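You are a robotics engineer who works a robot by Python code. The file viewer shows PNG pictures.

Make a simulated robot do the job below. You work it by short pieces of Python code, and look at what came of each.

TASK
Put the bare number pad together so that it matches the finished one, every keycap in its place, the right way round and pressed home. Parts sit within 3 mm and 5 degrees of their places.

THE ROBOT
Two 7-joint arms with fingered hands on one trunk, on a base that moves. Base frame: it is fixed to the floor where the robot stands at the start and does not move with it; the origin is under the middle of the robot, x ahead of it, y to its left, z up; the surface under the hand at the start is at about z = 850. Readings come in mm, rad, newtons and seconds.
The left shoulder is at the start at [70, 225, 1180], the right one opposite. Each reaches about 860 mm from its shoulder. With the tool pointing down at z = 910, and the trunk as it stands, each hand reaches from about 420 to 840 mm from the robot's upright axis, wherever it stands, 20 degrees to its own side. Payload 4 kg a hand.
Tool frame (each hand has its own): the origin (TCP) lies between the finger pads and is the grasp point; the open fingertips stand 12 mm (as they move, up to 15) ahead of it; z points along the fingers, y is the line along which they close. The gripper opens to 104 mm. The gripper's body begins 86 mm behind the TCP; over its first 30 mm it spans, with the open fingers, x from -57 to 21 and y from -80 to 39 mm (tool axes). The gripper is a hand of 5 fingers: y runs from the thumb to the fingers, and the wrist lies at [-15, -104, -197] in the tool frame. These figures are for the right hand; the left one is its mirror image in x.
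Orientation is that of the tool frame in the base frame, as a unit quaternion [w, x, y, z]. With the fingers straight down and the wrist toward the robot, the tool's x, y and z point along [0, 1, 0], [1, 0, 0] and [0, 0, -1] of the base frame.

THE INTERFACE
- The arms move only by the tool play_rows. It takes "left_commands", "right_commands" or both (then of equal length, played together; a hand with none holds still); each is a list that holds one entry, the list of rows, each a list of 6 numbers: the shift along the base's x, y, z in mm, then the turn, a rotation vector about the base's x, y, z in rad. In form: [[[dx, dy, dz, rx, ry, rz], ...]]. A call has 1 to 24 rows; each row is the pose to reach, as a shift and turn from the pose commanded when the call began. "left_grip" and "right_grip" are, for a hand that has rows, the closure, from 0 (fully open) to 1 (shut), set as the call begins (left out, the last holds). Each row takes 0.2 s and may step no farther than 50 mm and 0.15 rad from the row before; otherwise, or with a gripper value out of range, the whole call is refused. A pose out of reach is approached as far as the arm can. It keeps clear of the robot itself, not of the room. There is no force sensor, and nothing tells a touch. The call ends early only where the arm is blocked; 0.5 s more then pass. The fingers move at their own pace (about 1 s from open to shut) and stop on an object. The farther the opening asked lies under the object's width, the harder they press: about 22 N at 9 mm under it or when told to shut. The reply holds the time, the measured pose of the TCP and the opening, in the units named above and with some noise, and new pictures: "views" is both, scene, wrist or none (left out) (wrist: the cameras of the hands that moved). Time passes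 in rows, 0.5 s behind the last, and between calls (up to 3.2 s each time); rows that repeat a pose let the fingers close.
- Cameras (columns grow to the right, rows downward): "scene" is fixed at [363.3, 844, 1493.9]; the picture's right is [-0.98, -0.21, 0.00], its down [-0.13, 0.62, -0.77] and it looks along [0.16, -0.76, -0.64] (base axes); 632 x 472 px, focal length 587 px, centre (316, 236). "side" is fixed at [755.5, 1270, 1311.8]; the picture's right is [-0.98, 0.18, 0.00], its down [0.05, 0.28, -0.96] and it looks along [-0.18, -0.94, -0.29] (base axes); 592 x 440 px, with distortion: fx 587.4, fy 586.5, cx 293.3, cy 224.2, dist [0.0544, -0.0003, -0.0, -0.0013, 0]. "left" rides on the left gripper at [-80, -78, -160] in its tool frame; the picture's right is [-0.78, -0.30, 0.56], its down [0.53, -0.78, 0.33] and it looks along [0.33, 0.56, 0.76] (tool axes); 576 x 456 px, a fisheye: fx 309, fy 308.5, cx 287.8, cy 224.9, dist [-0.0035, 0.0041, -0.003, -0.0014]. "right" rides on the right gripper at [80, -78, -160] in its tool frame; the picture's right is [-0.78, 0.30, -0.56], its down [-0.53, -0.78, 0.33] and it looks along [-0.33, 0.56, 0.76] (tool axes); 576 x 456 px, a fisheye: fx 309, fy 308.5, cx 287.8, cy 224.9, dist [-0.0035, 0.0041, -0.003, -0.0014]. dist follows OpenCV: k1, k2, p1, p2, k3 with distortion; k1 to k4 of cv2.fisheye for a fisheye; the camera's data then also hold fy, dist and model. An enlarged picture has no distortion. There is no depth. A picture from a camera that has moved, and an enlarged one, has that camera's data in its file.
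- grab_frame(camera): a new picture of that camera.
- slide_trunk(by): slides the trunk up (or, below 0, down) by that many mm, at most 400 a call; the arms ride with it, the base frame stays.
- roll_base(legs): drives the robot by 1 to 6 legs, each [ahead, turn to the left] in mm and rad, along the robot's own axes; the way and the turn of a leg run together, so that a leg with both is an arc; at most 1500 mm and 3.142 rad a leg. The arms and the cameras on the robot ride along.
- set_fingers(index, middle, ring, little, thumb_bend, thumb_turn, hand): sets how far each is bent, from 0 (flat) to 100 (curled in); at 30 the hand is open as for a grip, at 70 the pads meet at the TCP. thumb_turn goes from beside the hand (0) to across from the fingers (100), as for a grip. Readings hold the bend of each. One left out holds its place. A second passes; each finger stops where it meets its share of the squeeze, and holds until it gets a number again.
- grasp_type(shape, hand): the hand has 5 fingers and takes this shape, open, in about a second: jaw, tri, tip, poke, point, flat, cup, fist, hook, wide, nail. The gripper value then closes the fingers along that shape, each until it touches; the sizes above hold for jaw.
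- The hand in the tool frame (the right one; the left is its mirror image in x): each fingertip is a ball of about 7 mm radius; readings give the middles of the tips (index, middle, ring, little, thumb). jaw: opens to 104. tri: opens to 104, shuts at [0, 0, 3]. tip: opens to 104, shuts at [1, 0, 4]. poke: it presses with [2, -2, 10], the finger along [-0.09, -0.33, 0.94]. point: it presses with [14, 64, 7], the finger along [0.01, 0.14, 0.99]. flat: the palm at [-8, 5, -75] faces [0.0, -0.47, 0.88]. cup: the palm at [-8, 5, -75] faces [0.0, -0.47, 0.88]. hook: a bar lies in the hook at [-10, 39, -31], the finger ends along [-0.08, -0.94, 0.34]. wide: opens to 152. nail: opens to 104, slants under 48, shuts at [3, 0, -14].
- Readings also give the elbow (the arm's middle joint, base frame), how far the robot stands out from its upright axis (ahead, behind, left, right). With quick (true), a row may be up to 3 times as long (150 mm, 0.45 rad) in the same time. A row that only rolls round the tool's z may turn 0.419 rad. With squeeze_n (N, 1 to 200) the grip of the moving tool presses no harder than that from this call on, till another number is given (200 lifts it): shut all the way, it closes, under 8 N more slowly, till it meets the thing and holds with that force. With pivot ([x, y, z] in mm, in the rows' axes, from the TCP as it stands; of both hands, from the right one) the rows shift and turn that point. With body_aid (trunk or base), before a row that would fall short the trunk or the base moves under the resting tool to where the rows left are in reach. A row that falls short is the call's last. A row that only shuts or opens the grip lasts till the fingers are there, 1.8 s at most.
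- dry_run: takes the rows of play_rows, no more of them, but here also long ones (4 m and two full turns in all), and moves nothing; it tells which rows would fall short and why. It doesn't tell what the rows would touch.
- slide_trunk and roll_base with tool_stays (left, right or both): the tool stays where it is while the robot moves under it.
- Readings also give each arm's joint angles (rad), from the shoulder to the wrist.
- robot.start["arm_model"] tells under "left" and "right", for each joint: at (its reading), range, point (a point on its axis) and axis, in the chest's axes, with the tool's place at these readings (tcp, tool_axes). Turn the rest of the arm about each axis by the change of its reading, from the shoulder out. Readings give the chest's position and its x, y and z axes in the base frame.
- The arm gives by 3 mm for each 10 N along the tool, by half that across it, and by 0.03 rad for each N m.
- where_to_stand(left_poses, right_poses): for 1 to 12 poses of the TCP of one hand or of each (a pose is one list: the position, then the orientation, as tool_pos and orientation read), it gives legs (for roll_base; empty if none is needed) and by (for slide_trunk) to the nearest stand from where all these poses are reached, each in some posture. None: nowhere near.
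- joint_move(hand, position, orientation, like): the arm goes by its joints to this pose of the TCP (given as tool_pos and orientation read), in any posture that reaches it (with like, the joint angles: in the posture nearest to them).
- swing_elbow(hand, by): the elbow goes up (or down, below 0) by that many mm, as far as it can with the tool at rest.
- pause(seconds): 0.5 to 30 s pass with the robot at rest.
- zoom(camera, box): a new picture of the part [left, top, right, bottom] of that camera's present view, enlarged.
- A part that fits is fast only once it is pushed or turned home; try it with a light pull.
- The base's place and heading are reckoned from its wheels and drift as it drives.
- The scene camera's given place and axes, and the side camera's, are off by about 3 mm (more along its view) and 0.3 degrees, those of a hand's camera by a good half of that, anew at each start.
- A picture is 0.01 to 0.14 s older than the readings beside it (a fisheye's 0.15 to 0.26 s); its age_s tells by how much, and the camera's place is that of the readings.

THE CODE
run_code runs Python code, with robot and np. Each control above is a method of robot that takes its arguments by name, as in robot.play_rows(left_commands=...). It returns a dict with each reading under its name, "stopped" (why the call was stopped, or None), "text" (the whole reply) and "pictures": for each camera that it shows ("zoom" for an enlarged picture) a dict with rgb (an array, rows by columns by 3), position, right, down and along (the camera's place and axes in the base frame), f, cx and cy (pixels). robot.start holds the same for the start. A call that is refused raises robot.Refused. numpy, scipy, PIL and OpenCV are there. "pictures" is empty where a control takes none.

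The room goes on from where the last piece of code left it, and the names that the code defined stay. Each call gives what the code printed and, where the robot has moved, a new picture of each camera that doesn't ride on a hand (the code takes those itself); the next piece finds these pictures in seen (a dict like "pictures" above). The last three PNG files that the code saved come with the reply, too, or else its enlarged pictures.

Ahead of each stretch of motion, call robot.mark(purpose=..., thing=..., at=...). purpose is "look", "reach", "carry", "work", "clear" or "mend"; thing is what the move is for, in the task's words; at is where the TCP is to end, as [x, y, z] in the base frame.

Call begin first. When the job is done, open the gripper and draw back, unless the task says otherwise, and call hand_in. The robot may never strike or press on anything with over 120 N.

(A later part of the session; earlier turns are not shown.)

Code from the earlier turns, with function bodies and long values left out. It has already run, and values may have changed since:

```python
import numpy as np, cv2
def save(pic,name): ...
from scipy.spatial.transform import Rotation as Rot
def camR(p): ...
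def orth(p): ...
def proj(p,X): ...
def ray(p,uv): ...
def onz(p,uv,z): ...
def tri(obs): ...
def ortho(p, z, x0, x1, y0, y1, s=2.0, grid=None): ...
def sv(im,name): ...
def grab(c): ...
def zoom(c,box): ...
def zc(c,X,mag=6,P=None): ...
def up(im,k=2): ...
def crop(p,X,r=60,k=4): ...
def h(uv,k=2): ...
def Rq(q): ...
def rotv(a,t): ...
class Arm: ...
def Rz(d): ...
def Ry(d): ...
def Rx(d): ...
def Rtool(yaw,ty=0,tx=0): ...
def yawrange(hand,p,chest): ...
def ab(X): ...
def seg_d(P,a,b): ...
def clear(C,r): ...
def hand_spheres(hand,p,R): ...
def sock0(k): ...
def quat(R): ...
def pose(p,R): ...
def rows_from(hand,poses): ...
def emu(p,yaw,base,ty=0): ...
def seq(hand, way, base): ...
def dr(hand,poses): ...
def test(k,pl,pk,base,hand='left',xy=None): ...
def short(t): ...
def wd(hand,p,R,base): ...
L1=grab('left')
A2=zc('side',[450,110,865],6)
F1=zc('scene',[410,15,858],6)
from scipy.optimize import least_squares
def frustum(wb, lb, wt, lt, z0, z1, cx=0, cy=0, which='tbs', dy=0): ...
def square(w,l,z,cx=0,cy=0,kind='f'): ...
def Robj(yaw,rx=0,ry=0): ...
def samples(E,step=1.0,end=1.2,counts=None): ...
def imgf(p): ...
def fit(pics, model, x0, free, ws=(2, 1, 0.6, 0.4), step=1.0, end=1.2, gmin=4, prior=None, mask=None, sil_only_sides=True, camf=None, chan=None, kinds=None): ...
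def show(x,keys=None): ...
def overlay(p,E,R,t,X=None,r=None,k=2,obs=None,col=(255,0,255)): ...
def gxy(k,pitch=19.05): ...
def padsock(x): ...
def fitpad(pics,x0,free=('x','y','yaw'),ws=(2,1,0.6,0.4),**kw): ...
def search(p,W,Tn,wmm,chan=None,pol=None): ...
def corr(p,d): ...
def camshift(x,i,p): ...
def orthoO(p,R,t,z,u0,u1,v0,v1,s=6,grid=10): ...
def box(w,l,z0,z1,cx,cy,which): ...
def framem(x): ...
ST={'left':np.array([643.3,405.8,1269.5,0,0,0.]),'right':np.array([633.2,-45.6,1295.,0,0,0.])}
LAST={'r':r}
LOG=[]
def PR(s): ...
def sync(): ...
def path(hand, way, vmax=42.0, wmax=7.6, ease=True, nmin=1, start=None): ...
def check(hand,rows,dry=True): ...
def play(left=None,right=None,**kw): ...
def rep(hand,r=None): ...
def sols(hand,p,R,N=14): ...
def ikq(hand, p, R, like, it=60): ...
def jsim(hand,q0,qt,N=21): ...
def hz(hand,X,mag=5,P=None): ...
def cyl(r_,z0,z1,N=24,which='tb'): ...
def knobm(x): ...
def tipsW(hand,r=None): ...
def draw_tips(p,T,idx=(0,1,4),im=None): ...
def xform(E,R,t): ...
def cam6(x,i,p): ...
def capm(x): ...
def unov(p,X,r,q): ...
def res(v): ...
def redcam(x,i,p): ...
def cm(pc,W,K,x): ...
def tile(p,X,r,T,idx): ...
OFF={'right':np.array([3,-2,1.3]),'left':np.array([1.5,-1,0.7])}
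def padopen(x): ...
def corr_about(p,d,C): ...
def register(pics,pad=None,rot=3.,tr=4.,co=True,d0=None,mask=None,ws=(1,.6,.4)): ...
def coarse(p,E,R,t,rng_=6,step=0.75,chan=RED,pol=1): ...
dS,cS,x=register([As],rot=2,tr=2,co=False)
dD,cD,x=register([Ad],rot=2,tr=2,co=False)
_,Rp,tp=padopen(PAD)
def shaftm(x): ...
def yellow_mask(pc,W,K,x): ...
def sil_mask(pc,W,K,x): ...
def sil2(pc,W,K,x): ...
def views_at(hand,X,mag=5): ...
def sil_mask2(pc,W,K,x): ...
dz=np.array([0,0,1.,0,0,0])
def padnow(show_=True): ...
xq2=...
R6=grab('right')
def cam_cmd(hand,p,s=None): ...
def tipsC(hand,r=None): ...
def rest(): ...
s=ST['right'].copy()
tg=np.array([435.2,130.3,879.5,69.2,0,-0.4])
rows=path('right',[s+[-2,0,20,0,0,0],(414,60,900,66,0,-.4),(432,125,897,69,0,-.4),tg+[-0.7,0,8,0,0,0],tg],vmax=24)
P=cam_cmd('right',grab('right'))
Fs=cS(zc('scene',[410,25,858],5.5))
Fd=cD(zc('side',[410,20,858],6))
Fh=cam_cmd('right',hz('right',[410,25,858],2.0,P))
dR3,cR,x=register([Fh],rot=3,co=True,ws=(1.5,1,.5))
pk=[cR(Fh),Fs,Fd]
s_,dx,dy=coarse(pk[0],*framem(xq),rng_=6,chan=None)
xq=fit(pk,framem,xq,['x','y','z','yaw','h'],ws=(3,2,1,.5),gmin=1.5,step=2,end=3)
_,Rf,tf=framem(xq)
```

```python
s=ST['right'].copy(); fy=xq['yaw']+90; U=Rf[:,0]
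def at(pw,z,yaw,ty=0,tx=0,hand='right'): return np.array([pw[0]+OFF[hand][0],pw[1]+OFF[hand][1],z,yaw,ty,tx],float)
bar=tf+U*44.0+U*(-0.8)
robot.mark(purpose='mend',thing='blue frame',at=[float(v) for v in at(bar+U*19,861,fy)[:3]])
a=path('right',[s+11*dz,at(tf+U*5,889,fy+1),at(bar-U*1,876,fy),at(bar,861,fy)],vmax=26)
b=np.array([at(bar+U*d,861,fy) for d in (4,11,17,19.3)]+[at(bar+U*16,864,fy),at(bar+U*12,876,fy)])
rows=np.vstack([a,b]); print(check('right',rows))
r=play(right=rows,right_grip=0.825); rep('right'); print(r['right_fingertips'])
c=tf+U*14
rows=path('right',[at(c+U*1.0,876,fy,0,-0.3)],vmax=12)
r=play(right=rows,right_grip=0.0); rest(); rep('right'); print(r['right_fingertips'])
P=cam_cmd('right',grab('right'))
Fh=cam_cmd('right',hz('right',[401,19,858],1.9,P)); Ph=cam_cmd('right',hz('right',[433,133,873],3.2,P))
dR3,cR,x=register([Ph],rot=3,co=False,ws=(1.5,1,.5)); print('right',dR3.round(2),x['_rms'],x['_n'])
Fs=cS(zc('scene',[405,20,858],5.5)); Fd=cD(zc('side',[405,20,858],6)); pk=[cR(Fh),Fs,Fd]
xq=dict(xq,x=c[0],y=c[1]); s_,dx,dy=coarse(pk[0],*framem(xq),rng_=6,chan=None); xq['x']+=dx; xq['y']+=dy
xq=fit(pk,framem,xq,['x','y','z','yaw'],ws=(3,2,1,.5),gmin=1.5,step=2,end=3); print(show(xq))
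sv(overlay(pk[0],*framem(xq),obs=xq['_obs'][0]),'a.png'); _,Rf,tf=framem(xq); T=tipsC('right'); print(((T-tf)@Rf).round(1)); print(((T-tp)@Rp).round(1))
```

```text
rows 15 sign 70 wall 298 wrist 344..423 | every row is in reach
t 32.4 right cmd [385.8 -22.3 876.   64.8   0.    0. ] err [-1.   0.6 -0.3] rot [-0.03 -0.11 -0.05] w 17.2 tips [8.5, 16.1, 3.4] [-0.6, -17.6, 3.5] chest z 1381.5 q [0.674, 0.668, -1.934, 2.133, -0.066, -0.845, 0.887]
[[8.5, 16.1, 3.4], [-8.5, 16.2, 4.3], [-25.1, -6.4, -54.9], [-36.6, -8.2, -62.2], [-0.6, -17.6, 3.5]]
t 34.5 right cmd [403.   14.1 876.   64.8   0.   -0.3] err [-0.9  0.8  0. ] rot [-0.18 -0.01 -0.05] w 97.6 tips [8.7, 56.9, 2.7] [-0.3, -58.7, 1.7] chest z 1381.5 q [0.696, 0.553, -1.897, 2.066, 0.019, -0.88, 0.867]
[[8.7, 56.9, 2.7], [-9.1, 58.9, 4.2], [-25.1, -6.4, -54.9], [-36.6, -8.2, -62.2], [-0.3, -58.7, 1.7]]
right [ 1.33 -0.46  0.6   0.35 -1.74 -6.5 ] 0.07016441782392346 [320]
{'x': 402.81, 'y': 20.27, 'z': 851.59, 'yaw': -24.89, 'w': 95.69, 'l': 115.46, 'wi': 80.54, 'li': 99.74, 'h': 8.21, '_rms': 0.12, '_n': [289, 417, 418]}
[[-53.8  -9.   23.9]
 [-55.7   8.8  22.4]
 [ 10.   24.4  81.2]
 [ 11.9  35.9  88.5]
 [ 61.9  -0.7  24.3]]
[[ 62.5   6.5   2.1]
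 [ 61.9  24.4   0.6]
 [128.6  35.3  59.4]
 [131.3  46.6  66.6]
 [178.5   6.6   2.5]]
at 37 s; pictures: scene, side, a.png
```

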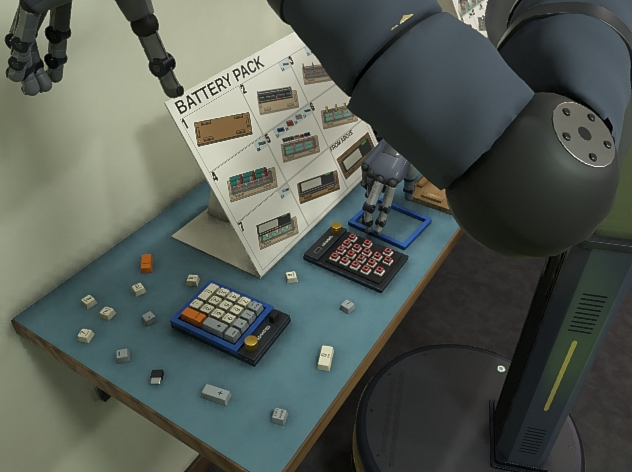

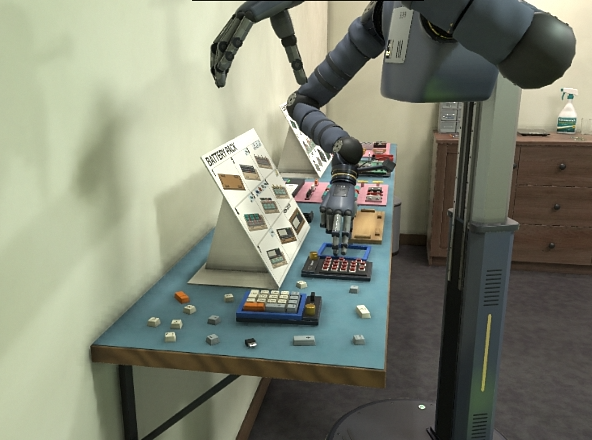

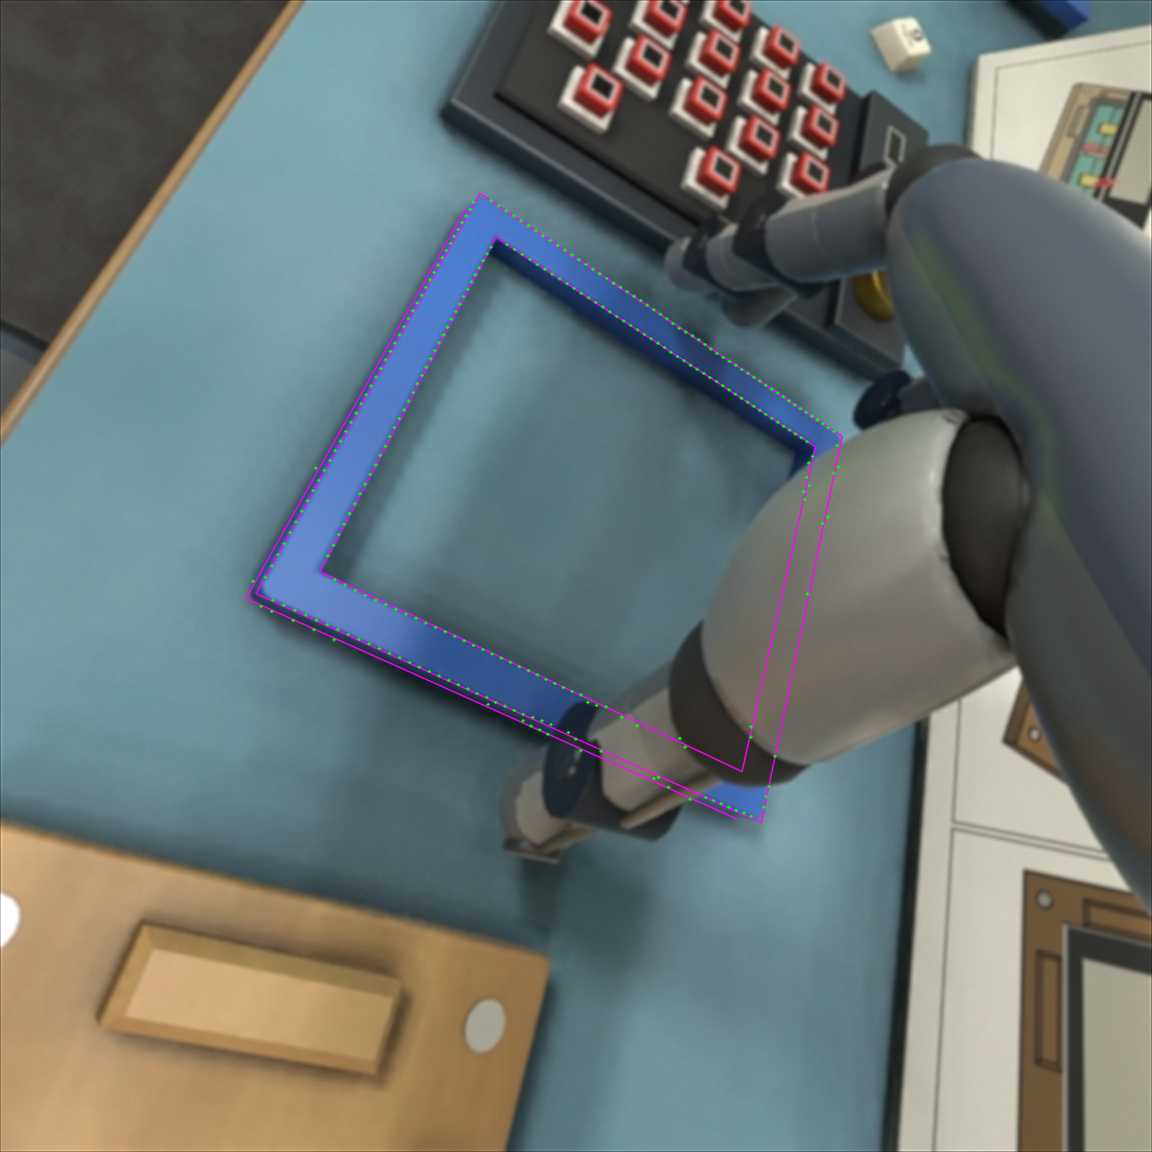

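```python
s=ST['right'].copy(); g=s.copy(); g[:3]+=Rf[:,0]*(-2.8); g[2]=858.3; g[3]=65.2; g[5]=-0.5
m_=g.copy(); m_[2]=871
robot.mark(purpose='mend',thing='blue frame',at=[float(v) for v in g[:3]])
r=play(right=[m_,g+5*dz,g+1.5*dz,g]); rest(); rep('right'); print(LAST['r']['right_fingertips'])
def look(hand,X,mag):
    return cam_cmd(hand,hz(hand,X,mag,cam_cmd(hand,FISH[hand])))
FISH={'right':R6,'left':L1}
Ph=look('right',[433,133,873],3.2)
dR3,cR,x=register([Ph],rot=3,co=False,ws=(1.5,1,.5)); print('right',dR3.round(2),x['_rms'],x['_n'],'cam shift',(cR(Ph)['position']-Ph['position']).round(2))
T=tipsC('right')
tl_=[tile(p,T[i],20,T,(0,1,4))[0] for p,i in [(cR(look('right',T[0],6)),0),(cS(zc('scene',T[0],6)),0),(cR(look('right',T[4],6)),4),(cS(zc('scene',T[4],6)),4)]]
sv(np.vstack([np.hstack(tl_[:2]),np.hstack(tl_[2:])]),'a.png')
```

```text
t 38.4 right cmd [404.1  16.6 858.3  65.2   0.   -0.5] err [-0.7 -0.3  2.3] rot [ 0.39 -0.21  0.09] w 97.5 tips [8.7, 56.9, 2.7] [-0.3, -58.7, 1.7] chest z 1382.8 q [0.67, 0.545, -1.895, 2.005, -0.012, -0.824, 0.866]
[[8.7, 56.9, 2.7], [-9.1, 58.9, 4.2], [-25.1, -6.4, -54.9], [-36.6, -8.2, -62.2], [-0.3, -58.7, 1.7]]
right [ 2.86  0.78 -3.   -0.69  0.15  1.29] 0.15657358787492057 [52] cam shift [ 3.07  0.7  -2.87]
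at 41 s; pictures: scene, side, a.png
```

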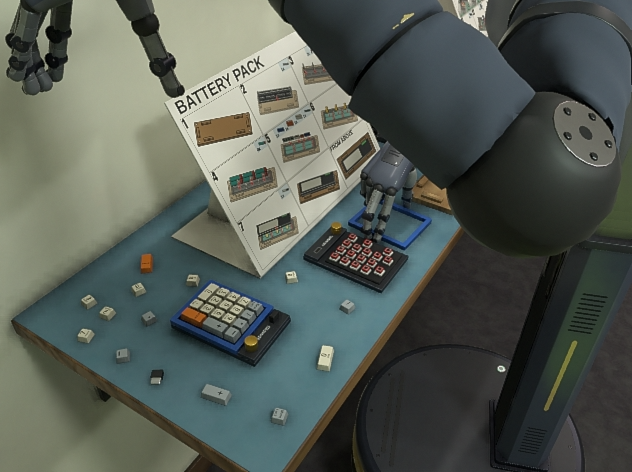

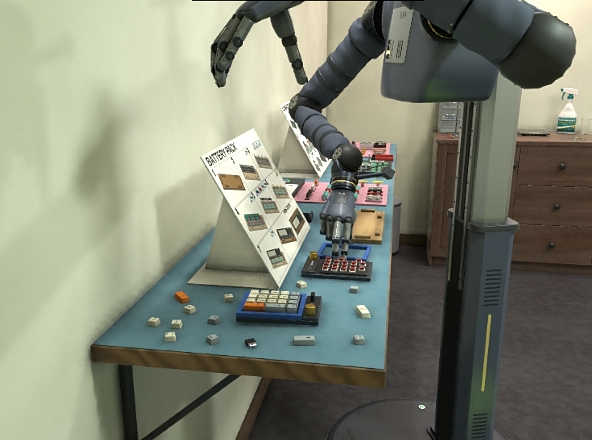

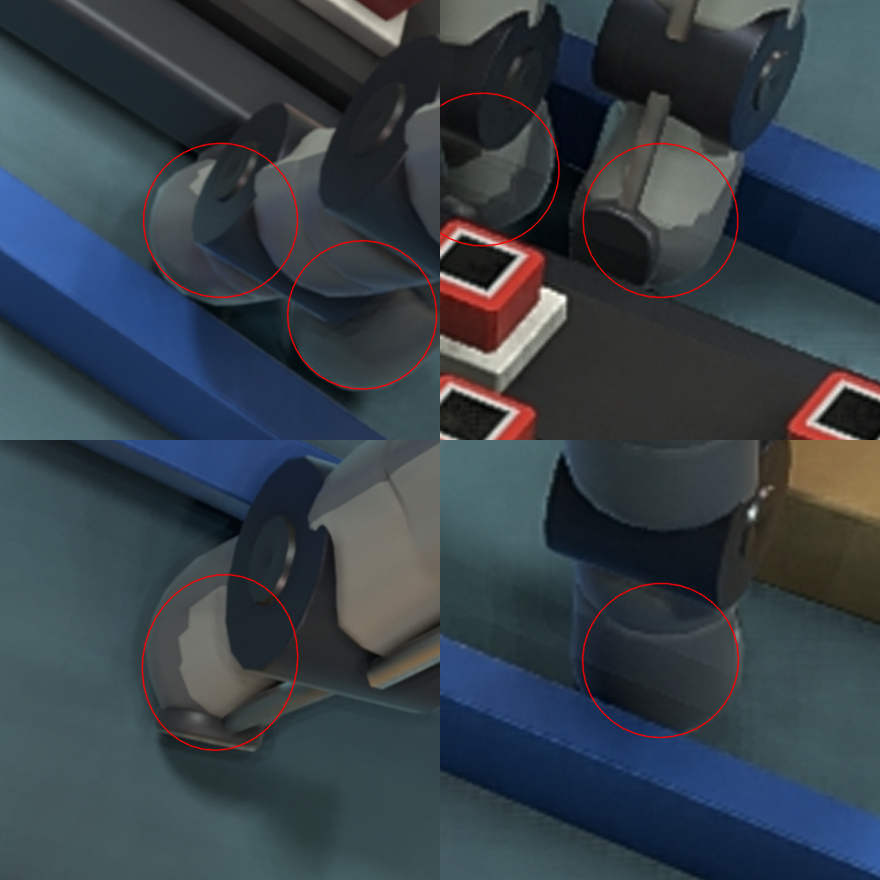

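```python
Ph=look('right',[433,133,873],3.2)
dR3,cR,x=register([Ph],rot=5,co=True,ws=(1.5,1,.5)); print('right',dR3.round(2),x['_rms'],x['_n'],'cam shift',(cR(Ph)['position']-Ph['position']).round(2))
T=tipsC('right'); C=tp; Rr=Rot.from_rotvec(dR3[3:]/1000).as_matrix(); T2=(T-C)@Rr.T+C+dR3[:3]; print(T2.round(1))
tl_=[];qs=[]
for p,i in [(cR(look('right',T[0],6)),0),(cS(zc('scene',T[0],6)),0),(cS(zc('scene',T[1],6)),1),(cR(look('right',T[4],6)),4),(cS(zc('scene',T[4],6)),4),(cD(zc('side',T[0],6)),0)]:
    a,q=tile(p,T2[i],14,T2,(0,1,4)); tl_.append((np.clip(a*1.5,0,255)).astype(np.uint8)); qs.append(q)
sv(np.vstack([np.hstack(tl_[:3]),np.hstack(tl_[3:])]),'a.png')
```

```text
right [ 0.77 -0.37  3.66  9.67 -7.21 -3.91] 0.08650998148132095 [320] cam shift [-0.83 -1.2   1.24]
[[418.7  75.4 861. ]
 [435.7  69.7 859.6]
 [421.9   2.7 917.4]
 [431.5  -3.9 924.6]
 [377.9 -33.2 859.6]]
at 45 s; pictures: a.png
```

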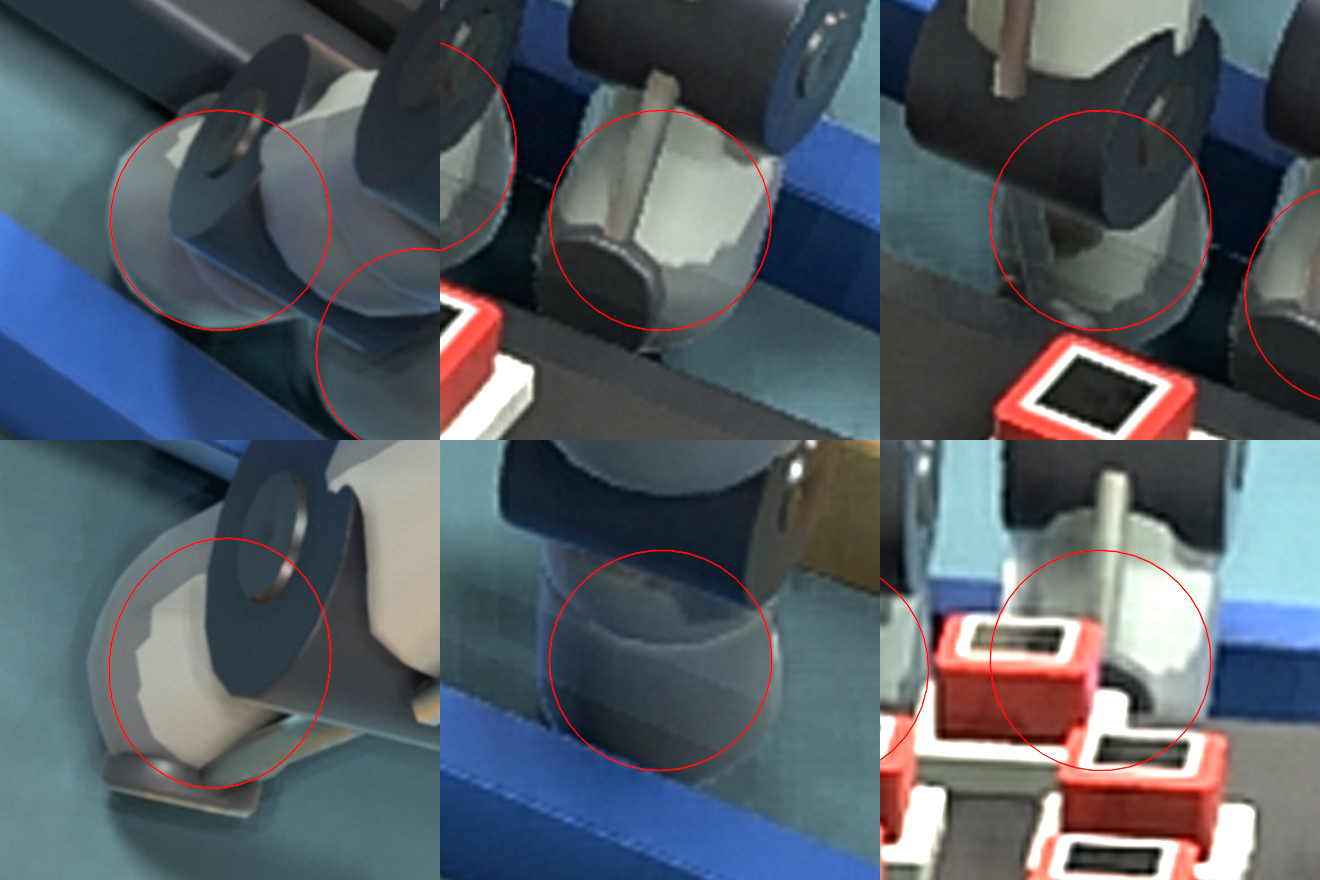

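```python
g=ST['right'].copy(); g2=g.copy(); g2[2]=859.0
r=play(right=[g2],right_grip=1.0,squeeze_n=8); rep('right'); print(r['right_fingertips'])
def frame_now(z=852,pic=None):
    Ph=look('right',[433,133,873],3.2); d,cR,x=register([Ph],rot=5,co=True,ws=(1.5,1,.5))
    pk=[cR(look('right',[xq['x'],xq['y'],z+7],1.9)),cS(zc('scene',[xq['x'],xq['y'],z+7],5.5)),cD(zc('side',[xq['x'],xq['y'],z+7],6))]
    y=fit(pk,framem,dict(xq,z=z,rx=0,ry=0),['x','y','z','yaw','rx','ry'],ws=(3,2,1,.5),gmin=1.5,step=2,end=3); print(d.round(1),show(y,['x','y','z','yaw','rx','ry','_rms','_n'])); return y,pk,cR
y,pk,cR=frame_now()
T=tipsC('right'); t0_=[tile(p,T[i],16,T,())[0] for p,i in [(cR(look('right',T[0],6)),0),(cS(zc('scene',T[0],6)),0),(cS(zc('scene',T[4],6)),4)]]
r=play(right=[g2+2*dz,g2+5*dz,g2+7.5*dz]); rest(); rep('right'); print(LAST['r']['right_fingertips'])
y,pk,cR=frame_now(856)
T=tipsC('right'); t1_=[tile(p,T[i],16,T,())[0] for p,i in [(cR(look('right',T[0],6)),0),(cS(zc('scene',T[0],6)),0),(cS(zc('scene',T[4],6)),4)]]
sv(np.clip(np.vstack([np.hstack(t0_),np.hstack(t1_)])*1.4,0,255).astype(np.uint8),'a.png'); sv(overlay(pk[2],*framem(y)),'b.png')
```

```text
t 47.9 right cmd [404.1  16.6 859.   65.2   0.   -0.5] err [1.5 0.7 1.9] rot [ 0.19 -0.05 -0.02] w 93.1 tips [7.9, 54.6, 3.0] [-0.6, -56.7, 3.0] chest z 1382.7 q [0.672, 0.541, -1.895, 2.005, -0.003, -0.826, 0.864]
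[[7.9, 54.6, 3.0], [-8.7, 53.6, 3.0], [-25.1, -6.4, -54.9], [-36.6, -8.2, -62.2], [-0.6, -56.7, 3.0]]
[ 1.2  0.4  2.3  7.3 -5.2 -3.6] {'x': 402.98, 'y': 20.49, 'z': 852.06, 'yaw': -24.75, '_rms': 0.14, '_n': [289, 403, 413], 'rx': -0.01, 'ry': -0.44}
t 49.5 right cmd [404.1  16.6 866.5  65.2   0.   -0.5] err [ 1.  -0.3  0.8] rot [-0.23  0.16 -0.02] w 92.8 tips [9.2, 53.1, 4.5] [-0.4, -53.7, 2.5] chest z 1381.4 q [0.695, 0.543, -1.908, 2.03, 0.012, -0.848, 0.871]
[[9.2, 53.1, 4.5], [-8.7, 51.9, 4.6], [-25.3, -6.6, -64.8], [-37.6, -6.0, -70.3], [-0.4, -53.7, 2.5]]
[ 1.5 -0.8  0.2 -0.4 -0.9 -4.1] {'x': 403.5, 'y': 19.18, 'z': 857.27, 'yaw': -24.8, '_rms': 0.12, '_n': [301, 403, 407], 'rx': 4.23, 'ry': -0.88}
at 50 s; pictures: scene, side, a.png, b.png
```

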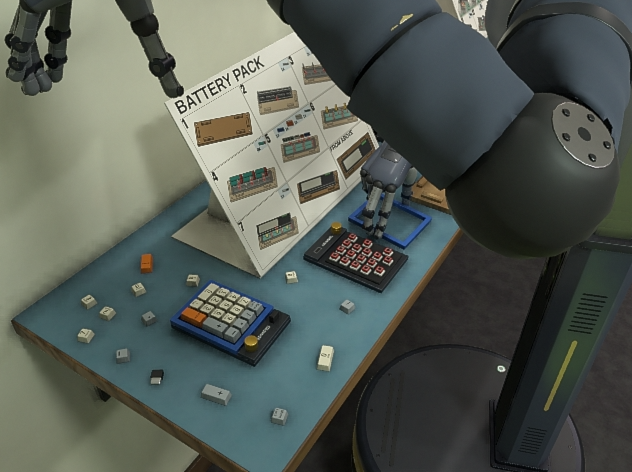

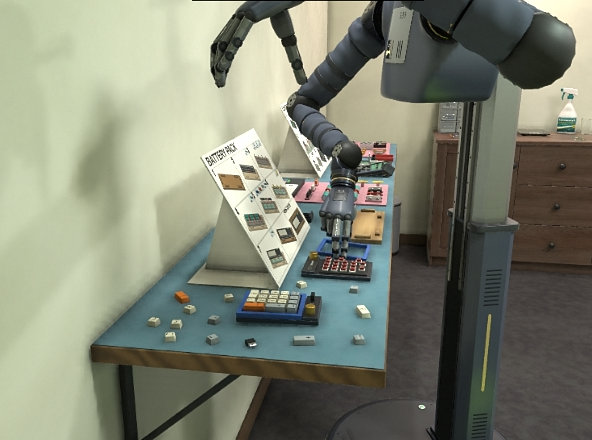

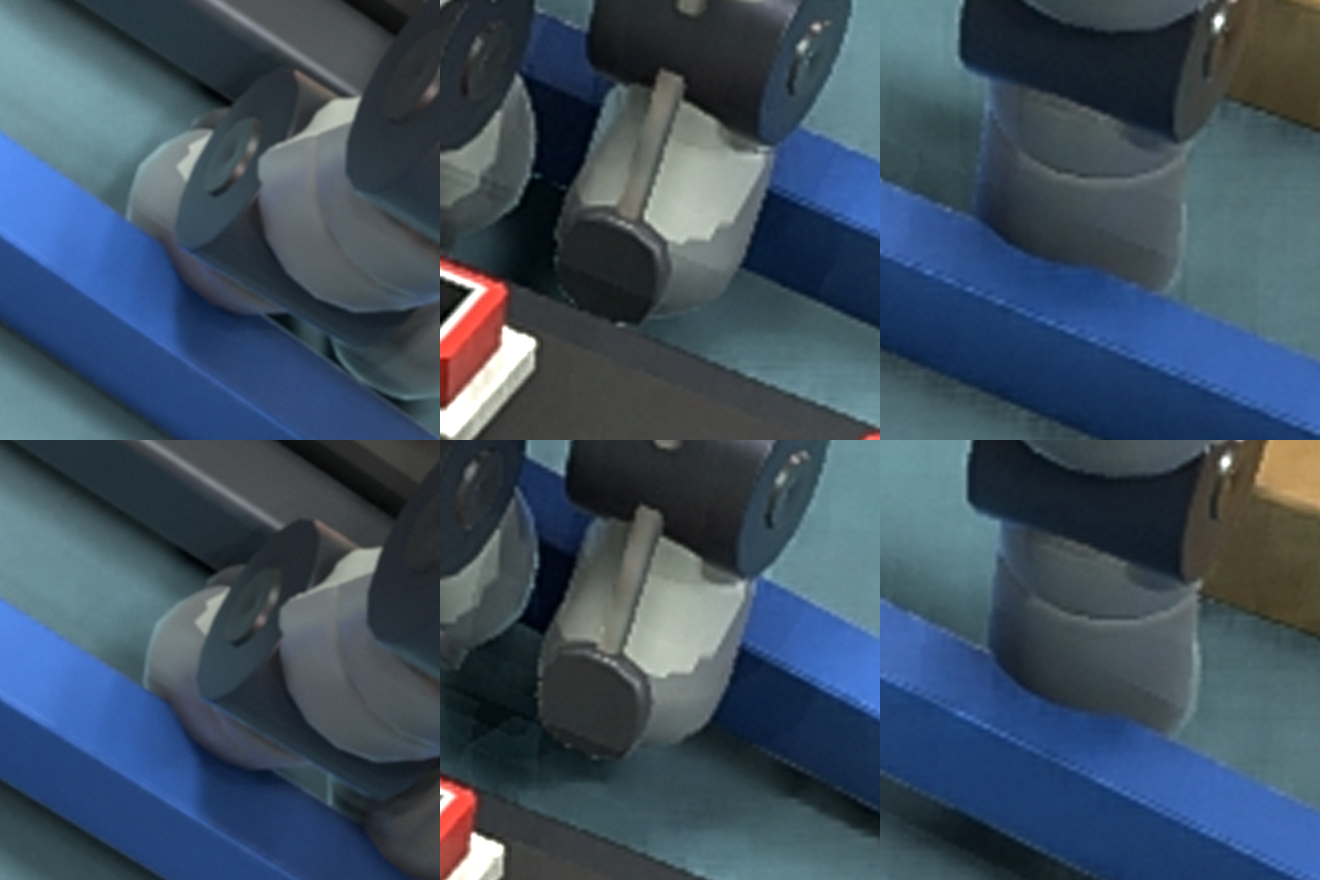

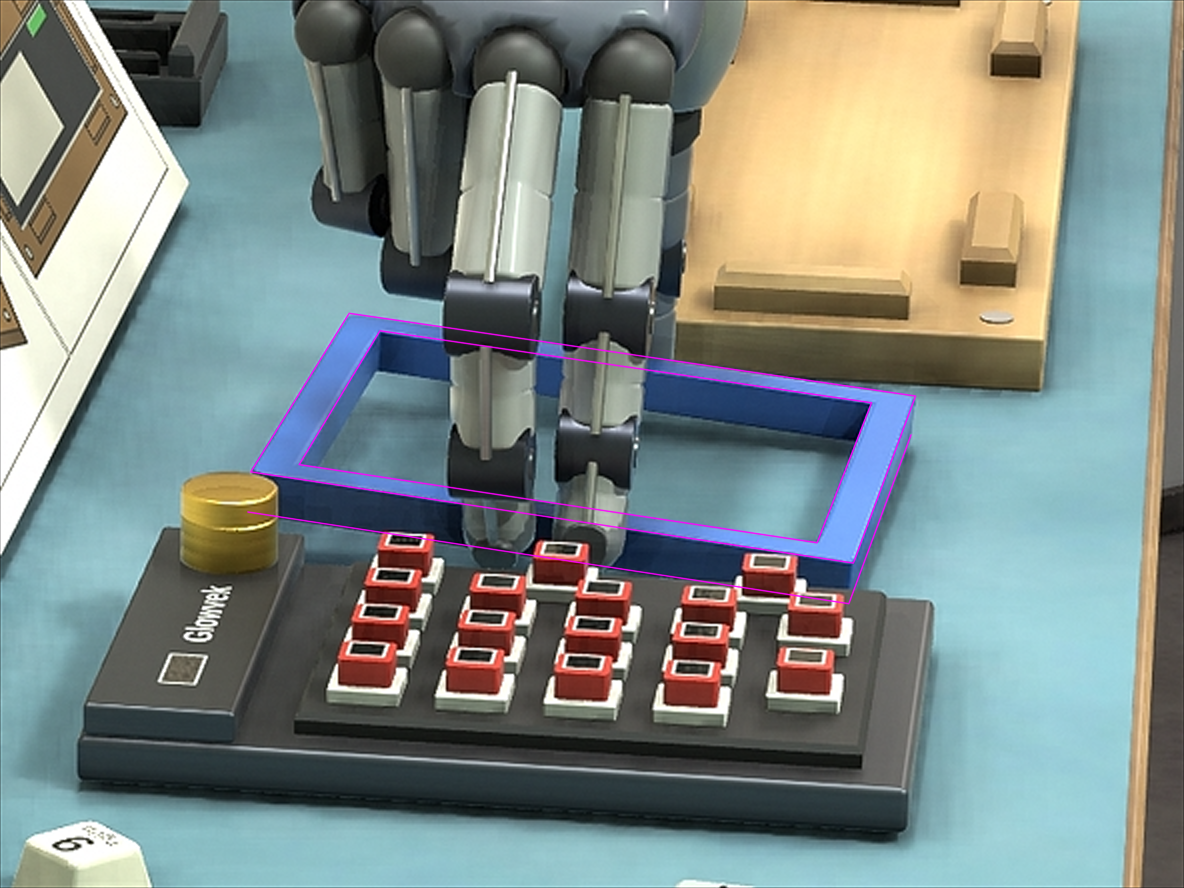

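```python
LAST['r']=robot.pause(seconds=1.0); rep('right'); print(LAST['r']['right_fingertips'])
xq.update(x=y['x'],y=y['y'])
def frame_now(y0):
    Ph=look('right',[433,133,873],3.2); d,cR,x=register([Ph],rot=5,co=True,ws=(1.5,1,.5)); X=[y0['x'],y0['y'],y0['z']+7]
    pk=[cR(look('right',X,1.9)),cS(zc('scene',X,5.5)),cD(zc('side',X,6))]
    y=fit(pk,framem,dict(y0),['x','y','z','yaw','rx','ry'],ws=(3,2,1,.5),gmin=1.5,step=2,end=3); print(d.round(1),show(y,['x','y','z','yaw','rx','ry','_rms','_n'])); return y,pk,cR
y,pk,cR=frame_now(y)
T=tipsC('right'); t2_=[tile(p,T[i],16,T,())[0] for p,i in [(cR(look('right',T[0],6)),0),(cS(zc('scene',T[0],6)),0),(cS(zc('scene',T[4],6)),4)]]
sv(np.clip(np.vstack([np.hstack(t1_),np.hstack(t2_)])*1.4,0,255).astype(np.uint8),'a.png')
```

```text
t 50.5 right cmd [404.1  16.6 866.5  65.2   0.   -0.5] err [ 1.  -0.3  0.7] rot [-0.23  0.16 -0.02] w 92.8 tips [9.2, 53.1, 4.5] [-0.4, -53.7, 2.5] chest z 1381.4 q [0.695, 0.543, -1.908, 2.03, 0.012, -0.848, 0.871]
[[9.2, 53.1, 4.5], [-8.7, 51.9, 4.6], [-24.5, -4.3, -66.2], [-37.6, -6.0, -70.3], [-0.4, -53.7, 2.5]]
[ 1.3 -0.8  0.2 -0.4 -1.  -4.1] {'x': 403.45, 'y': 19.22, 'z': 857.17, 'yaw': -24.82, '_rms': 0.15, '_n': [302, 407, 405], 'rx': 4.19, 'ry': -0.89}
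at 51 s; pictures: scene, side, a.png
```

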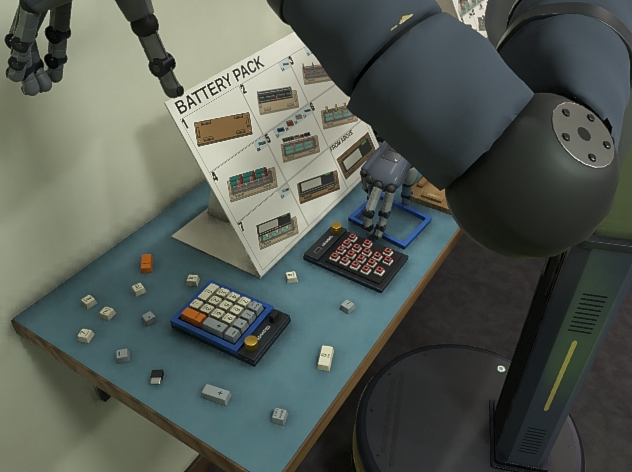

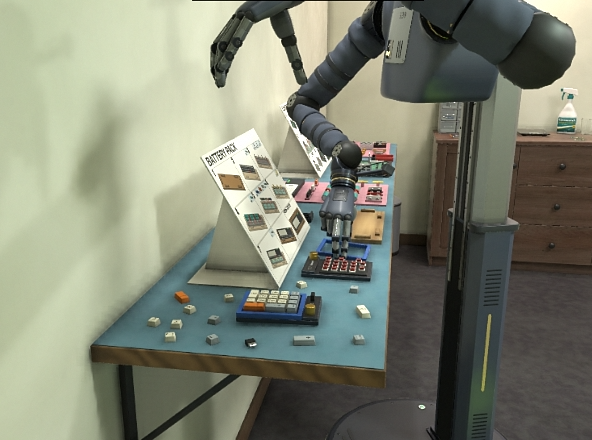

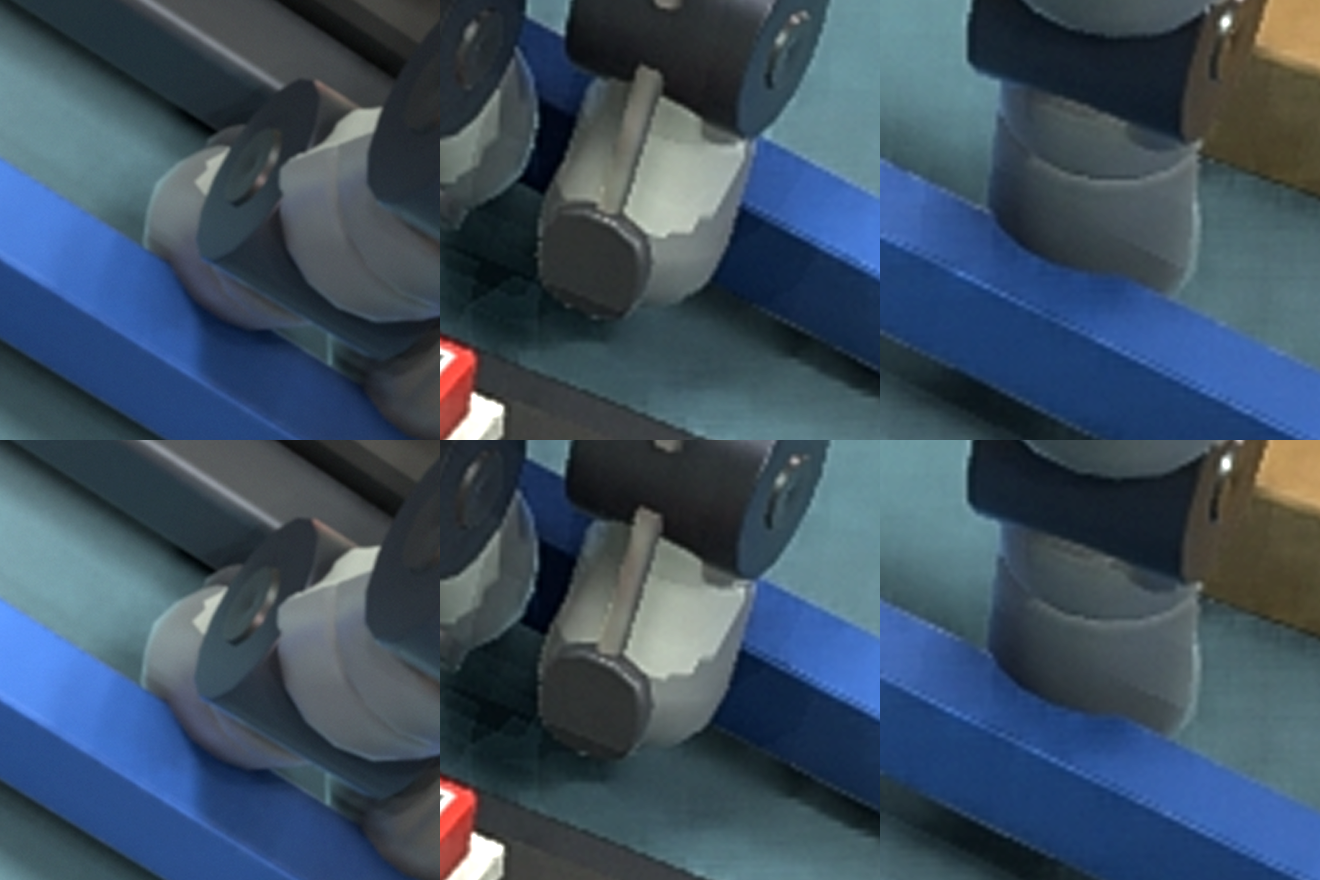

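```python
s=ST['right'].copy()
# which sign of ty levels the frame?
_,Rf,tf=framem(y); p0,Rt0=PR(s); Rin=Rt0.T@Rf; tin=Rt0.T@(tf-(p0-OFF['right']))
def solve_level(Rin,Rgoal,s):
    f=lambda v: Rot.from_matrix(Rtool(*v)@Rin@Rgoal.T).as_rotvec()
    return least_squares(f,s[3:]).x
a=solve_level(Rin,Robj(y['yaw']),s); print(a,tin)
g=s.copy(); g[2]+=10; g[3:]=a
robot.mark(purpose='carry',thing='blue frame',at=[435.2,130.3,871.])
r=play(right=path('right',[g],vmax=5)); rest(); rep('right'); print(LAST['r']['right_fingertips'])
p0,Rt0=PR(g); t_=p0-OFF['right']+Rt0@tin
y2,pk,cR=frame_now(dict(y,x=t_[0],y=t_[1],z=t_[2],rx=0,ry=0)); print(t_)
sv(overlay(pk[2],*framem(y2)),'b.png')
```

```text
[65.2648712   4.18455875 -1.38957272] [-1.6907347  -0.40855005 11.22995033]
t 52.3 right cmd [404.1  16.6 876.5  65.3   4.2  -1.4] err [0.7 0.9 0.1] rot [ 0.12 -0.15 -0.07] w 92.8 tips [9.2, 53.1, 4.5] [-0.4, -53.7, 2.5] chest z 1381.4 q [0.723, 0.576, -1.899, 2.046, 0.077, -0.766, 0.873]
[[9.2, 53.1, 4.5], [-8.7, 51.9, 4.6], [-24.5, -4.3, -66.2], [-37.6, -6.0, -70.3], [-0.4, -53.7, 2.5]]
[ 1.3 -0.4  0.4  6.3 -2.5 -4.9] {'x': 402.48, 'y': 20.21, 'z': 866.71, 'yaw': -24.86, '_rms': 0.13, '_n': [295, 402, 431], 'rx': -0.21, 'ry': 0.41}
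[402.77278972  19.72961608 867.07002746]
at 52 s; pictures: scene, side, b.png
```

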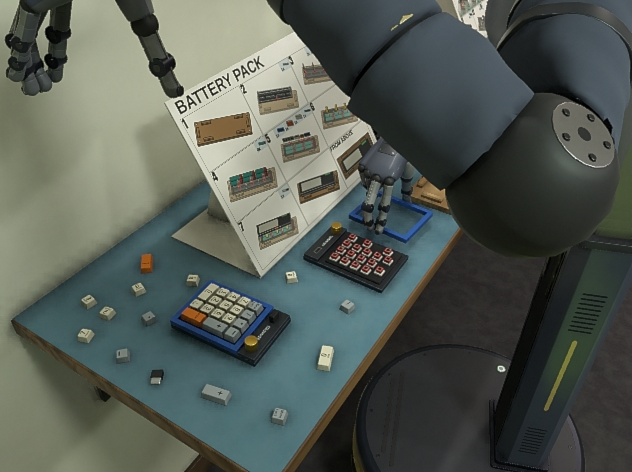

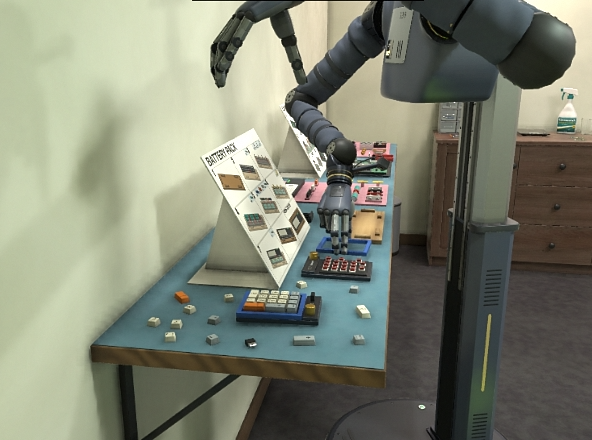

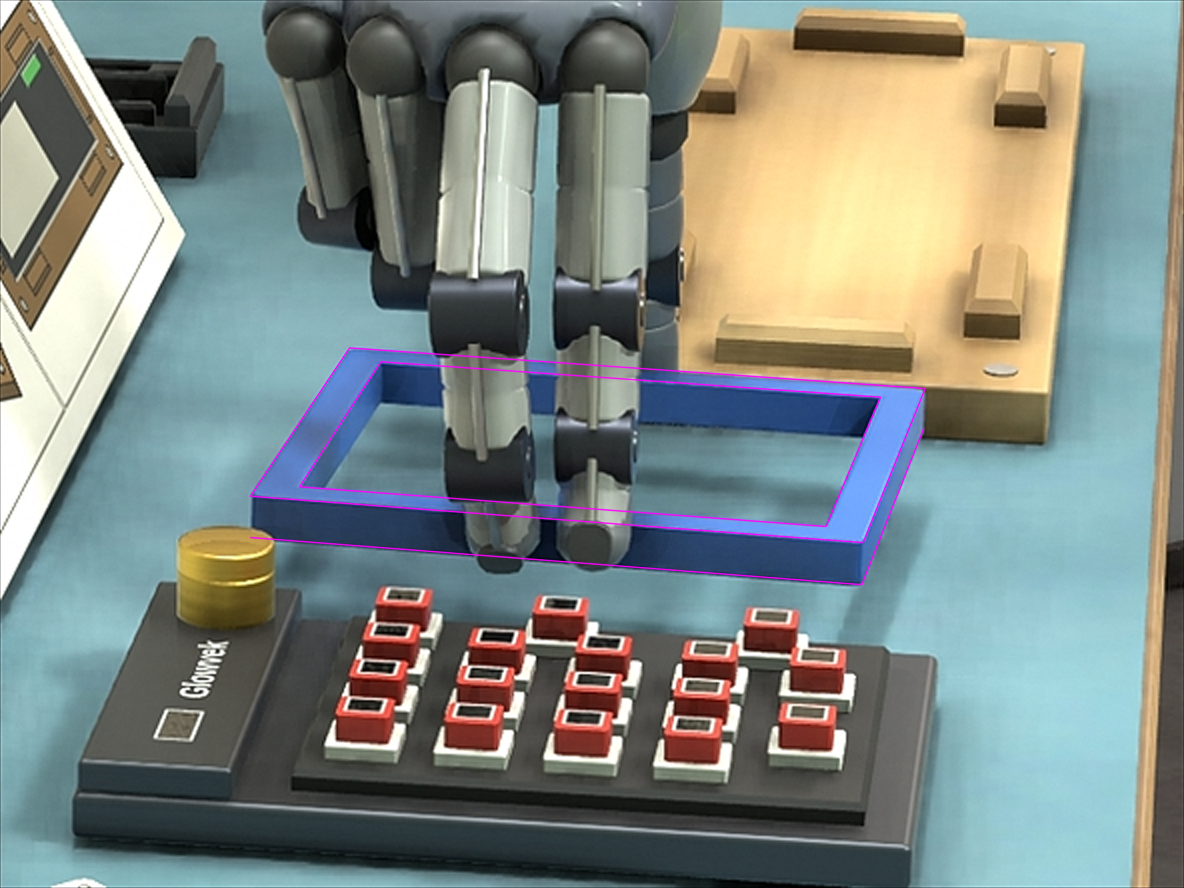

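```python
def inhand(hand,Ro,to):
    p0,Rt0=PR(ST[hand]); return Rt0.T@Ro,Rt0.T@(to-(p0-OFF[hand]))
def goal(hand,IH,Rg,tg,seed=None):
    Rin,tin=IH; a=solve_level(Rin,Rg,ST[hand] if seed is None else np.r_[0,0,0,seed]); return np.r_[np.array(tg)-Rtool(*a)@tin+OFF[hand],a]
_,Rf,tf=framem(y2); IH=inhand('right',Rf,tf)
def fp(u,v,z,yaw=-20.8): return goal('right',IH,Robj(yaw),np.r_[(tp+Rp@[u,v,0])[:2],z])
print((tf-tp)@Rp)
rows=path('right',[fp(110,3,882,-23.5),fp(60,-2,885,-21.5),fp(4,-1.5,883),fp(0,-0.7,876),fp(0,-0.3,868.5)],vmax=16); print(check('right',rows))
r=play(right=rows); rest(); rep('right'); print(LAST['r']['right_fingertips'])
def frame_now(y0):
    X=[y0['x'],y0['y'],y0['z']+7]; Fh=look('right',X,1.9); d,cR,x=register([Fh],rot=4,co=True,ws=(1.5,1,.5))
    pk=[cR(Fh),cS(zc('scene',X,5.5)),cD(zc('side',X,6))]
    y=fit(pk,framem,dict(y0),['x','y','z','yaw','rx','ry'],ws=(2,1,.5),gmin=1.5,step=2,end=3); print(d.round(1),x['_n'],show(y,['x','y','z','yaw','rx','ry','_rms','_n']),'uv',((np.array([y['x'],y['y'],y['z']])-tp)@Rp).round(2)); return y,pk,cR
y3,pk,cR=frame_now(dict(y2,x=tp[0],y=tp[1],z=868.5,yaw=-20.8,rx=0,ry=0))
sv(overlay(pk[0],*framem(y3)),'a.png'); sv(overlay(pk[2],*framem(y3)),'b.png')
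```

```text
[116.99695887  11.42276359  -6.70356126]
rows 11 sign 77 wall 289 wrist 357..434 | every row is in reach
t 55.4 right cmd [434.7 130.2 878.3  69.3   4.   -1. ] err [ 0.1  1.7 -1.1] rot [-0.07  0.06 -0.24] w 92.8 tips [9.2, 53.1, 4.5] [-0.4, -53.7, 2.5] chest z 1381.6 q [0.806, 0.211, -1.871, 1.775, 0.309, -0.801, 0.803]
[[9.2, 53.1, 4.5], [-8.7, 51.9, 4.6], [-24.5, -4.3, -66.2], [-37.6, -6.0, -70.3], [-0.4, -53.7, 2.5]]
[ 0.9  0.4  0.1  2.6  0.1 -7.1] [267] {'x': 433.4, 'y': 134.51, 'z': 868.49, 'yaw': -21.03, '_rms': 0.14, '_n': [303, 406, 382], 'rx': 0.33, 'ry': -0.28} uv [-0.83 -0.26 -4.92]
at 55 s; pictures: scene, side, a.png, b.png
```

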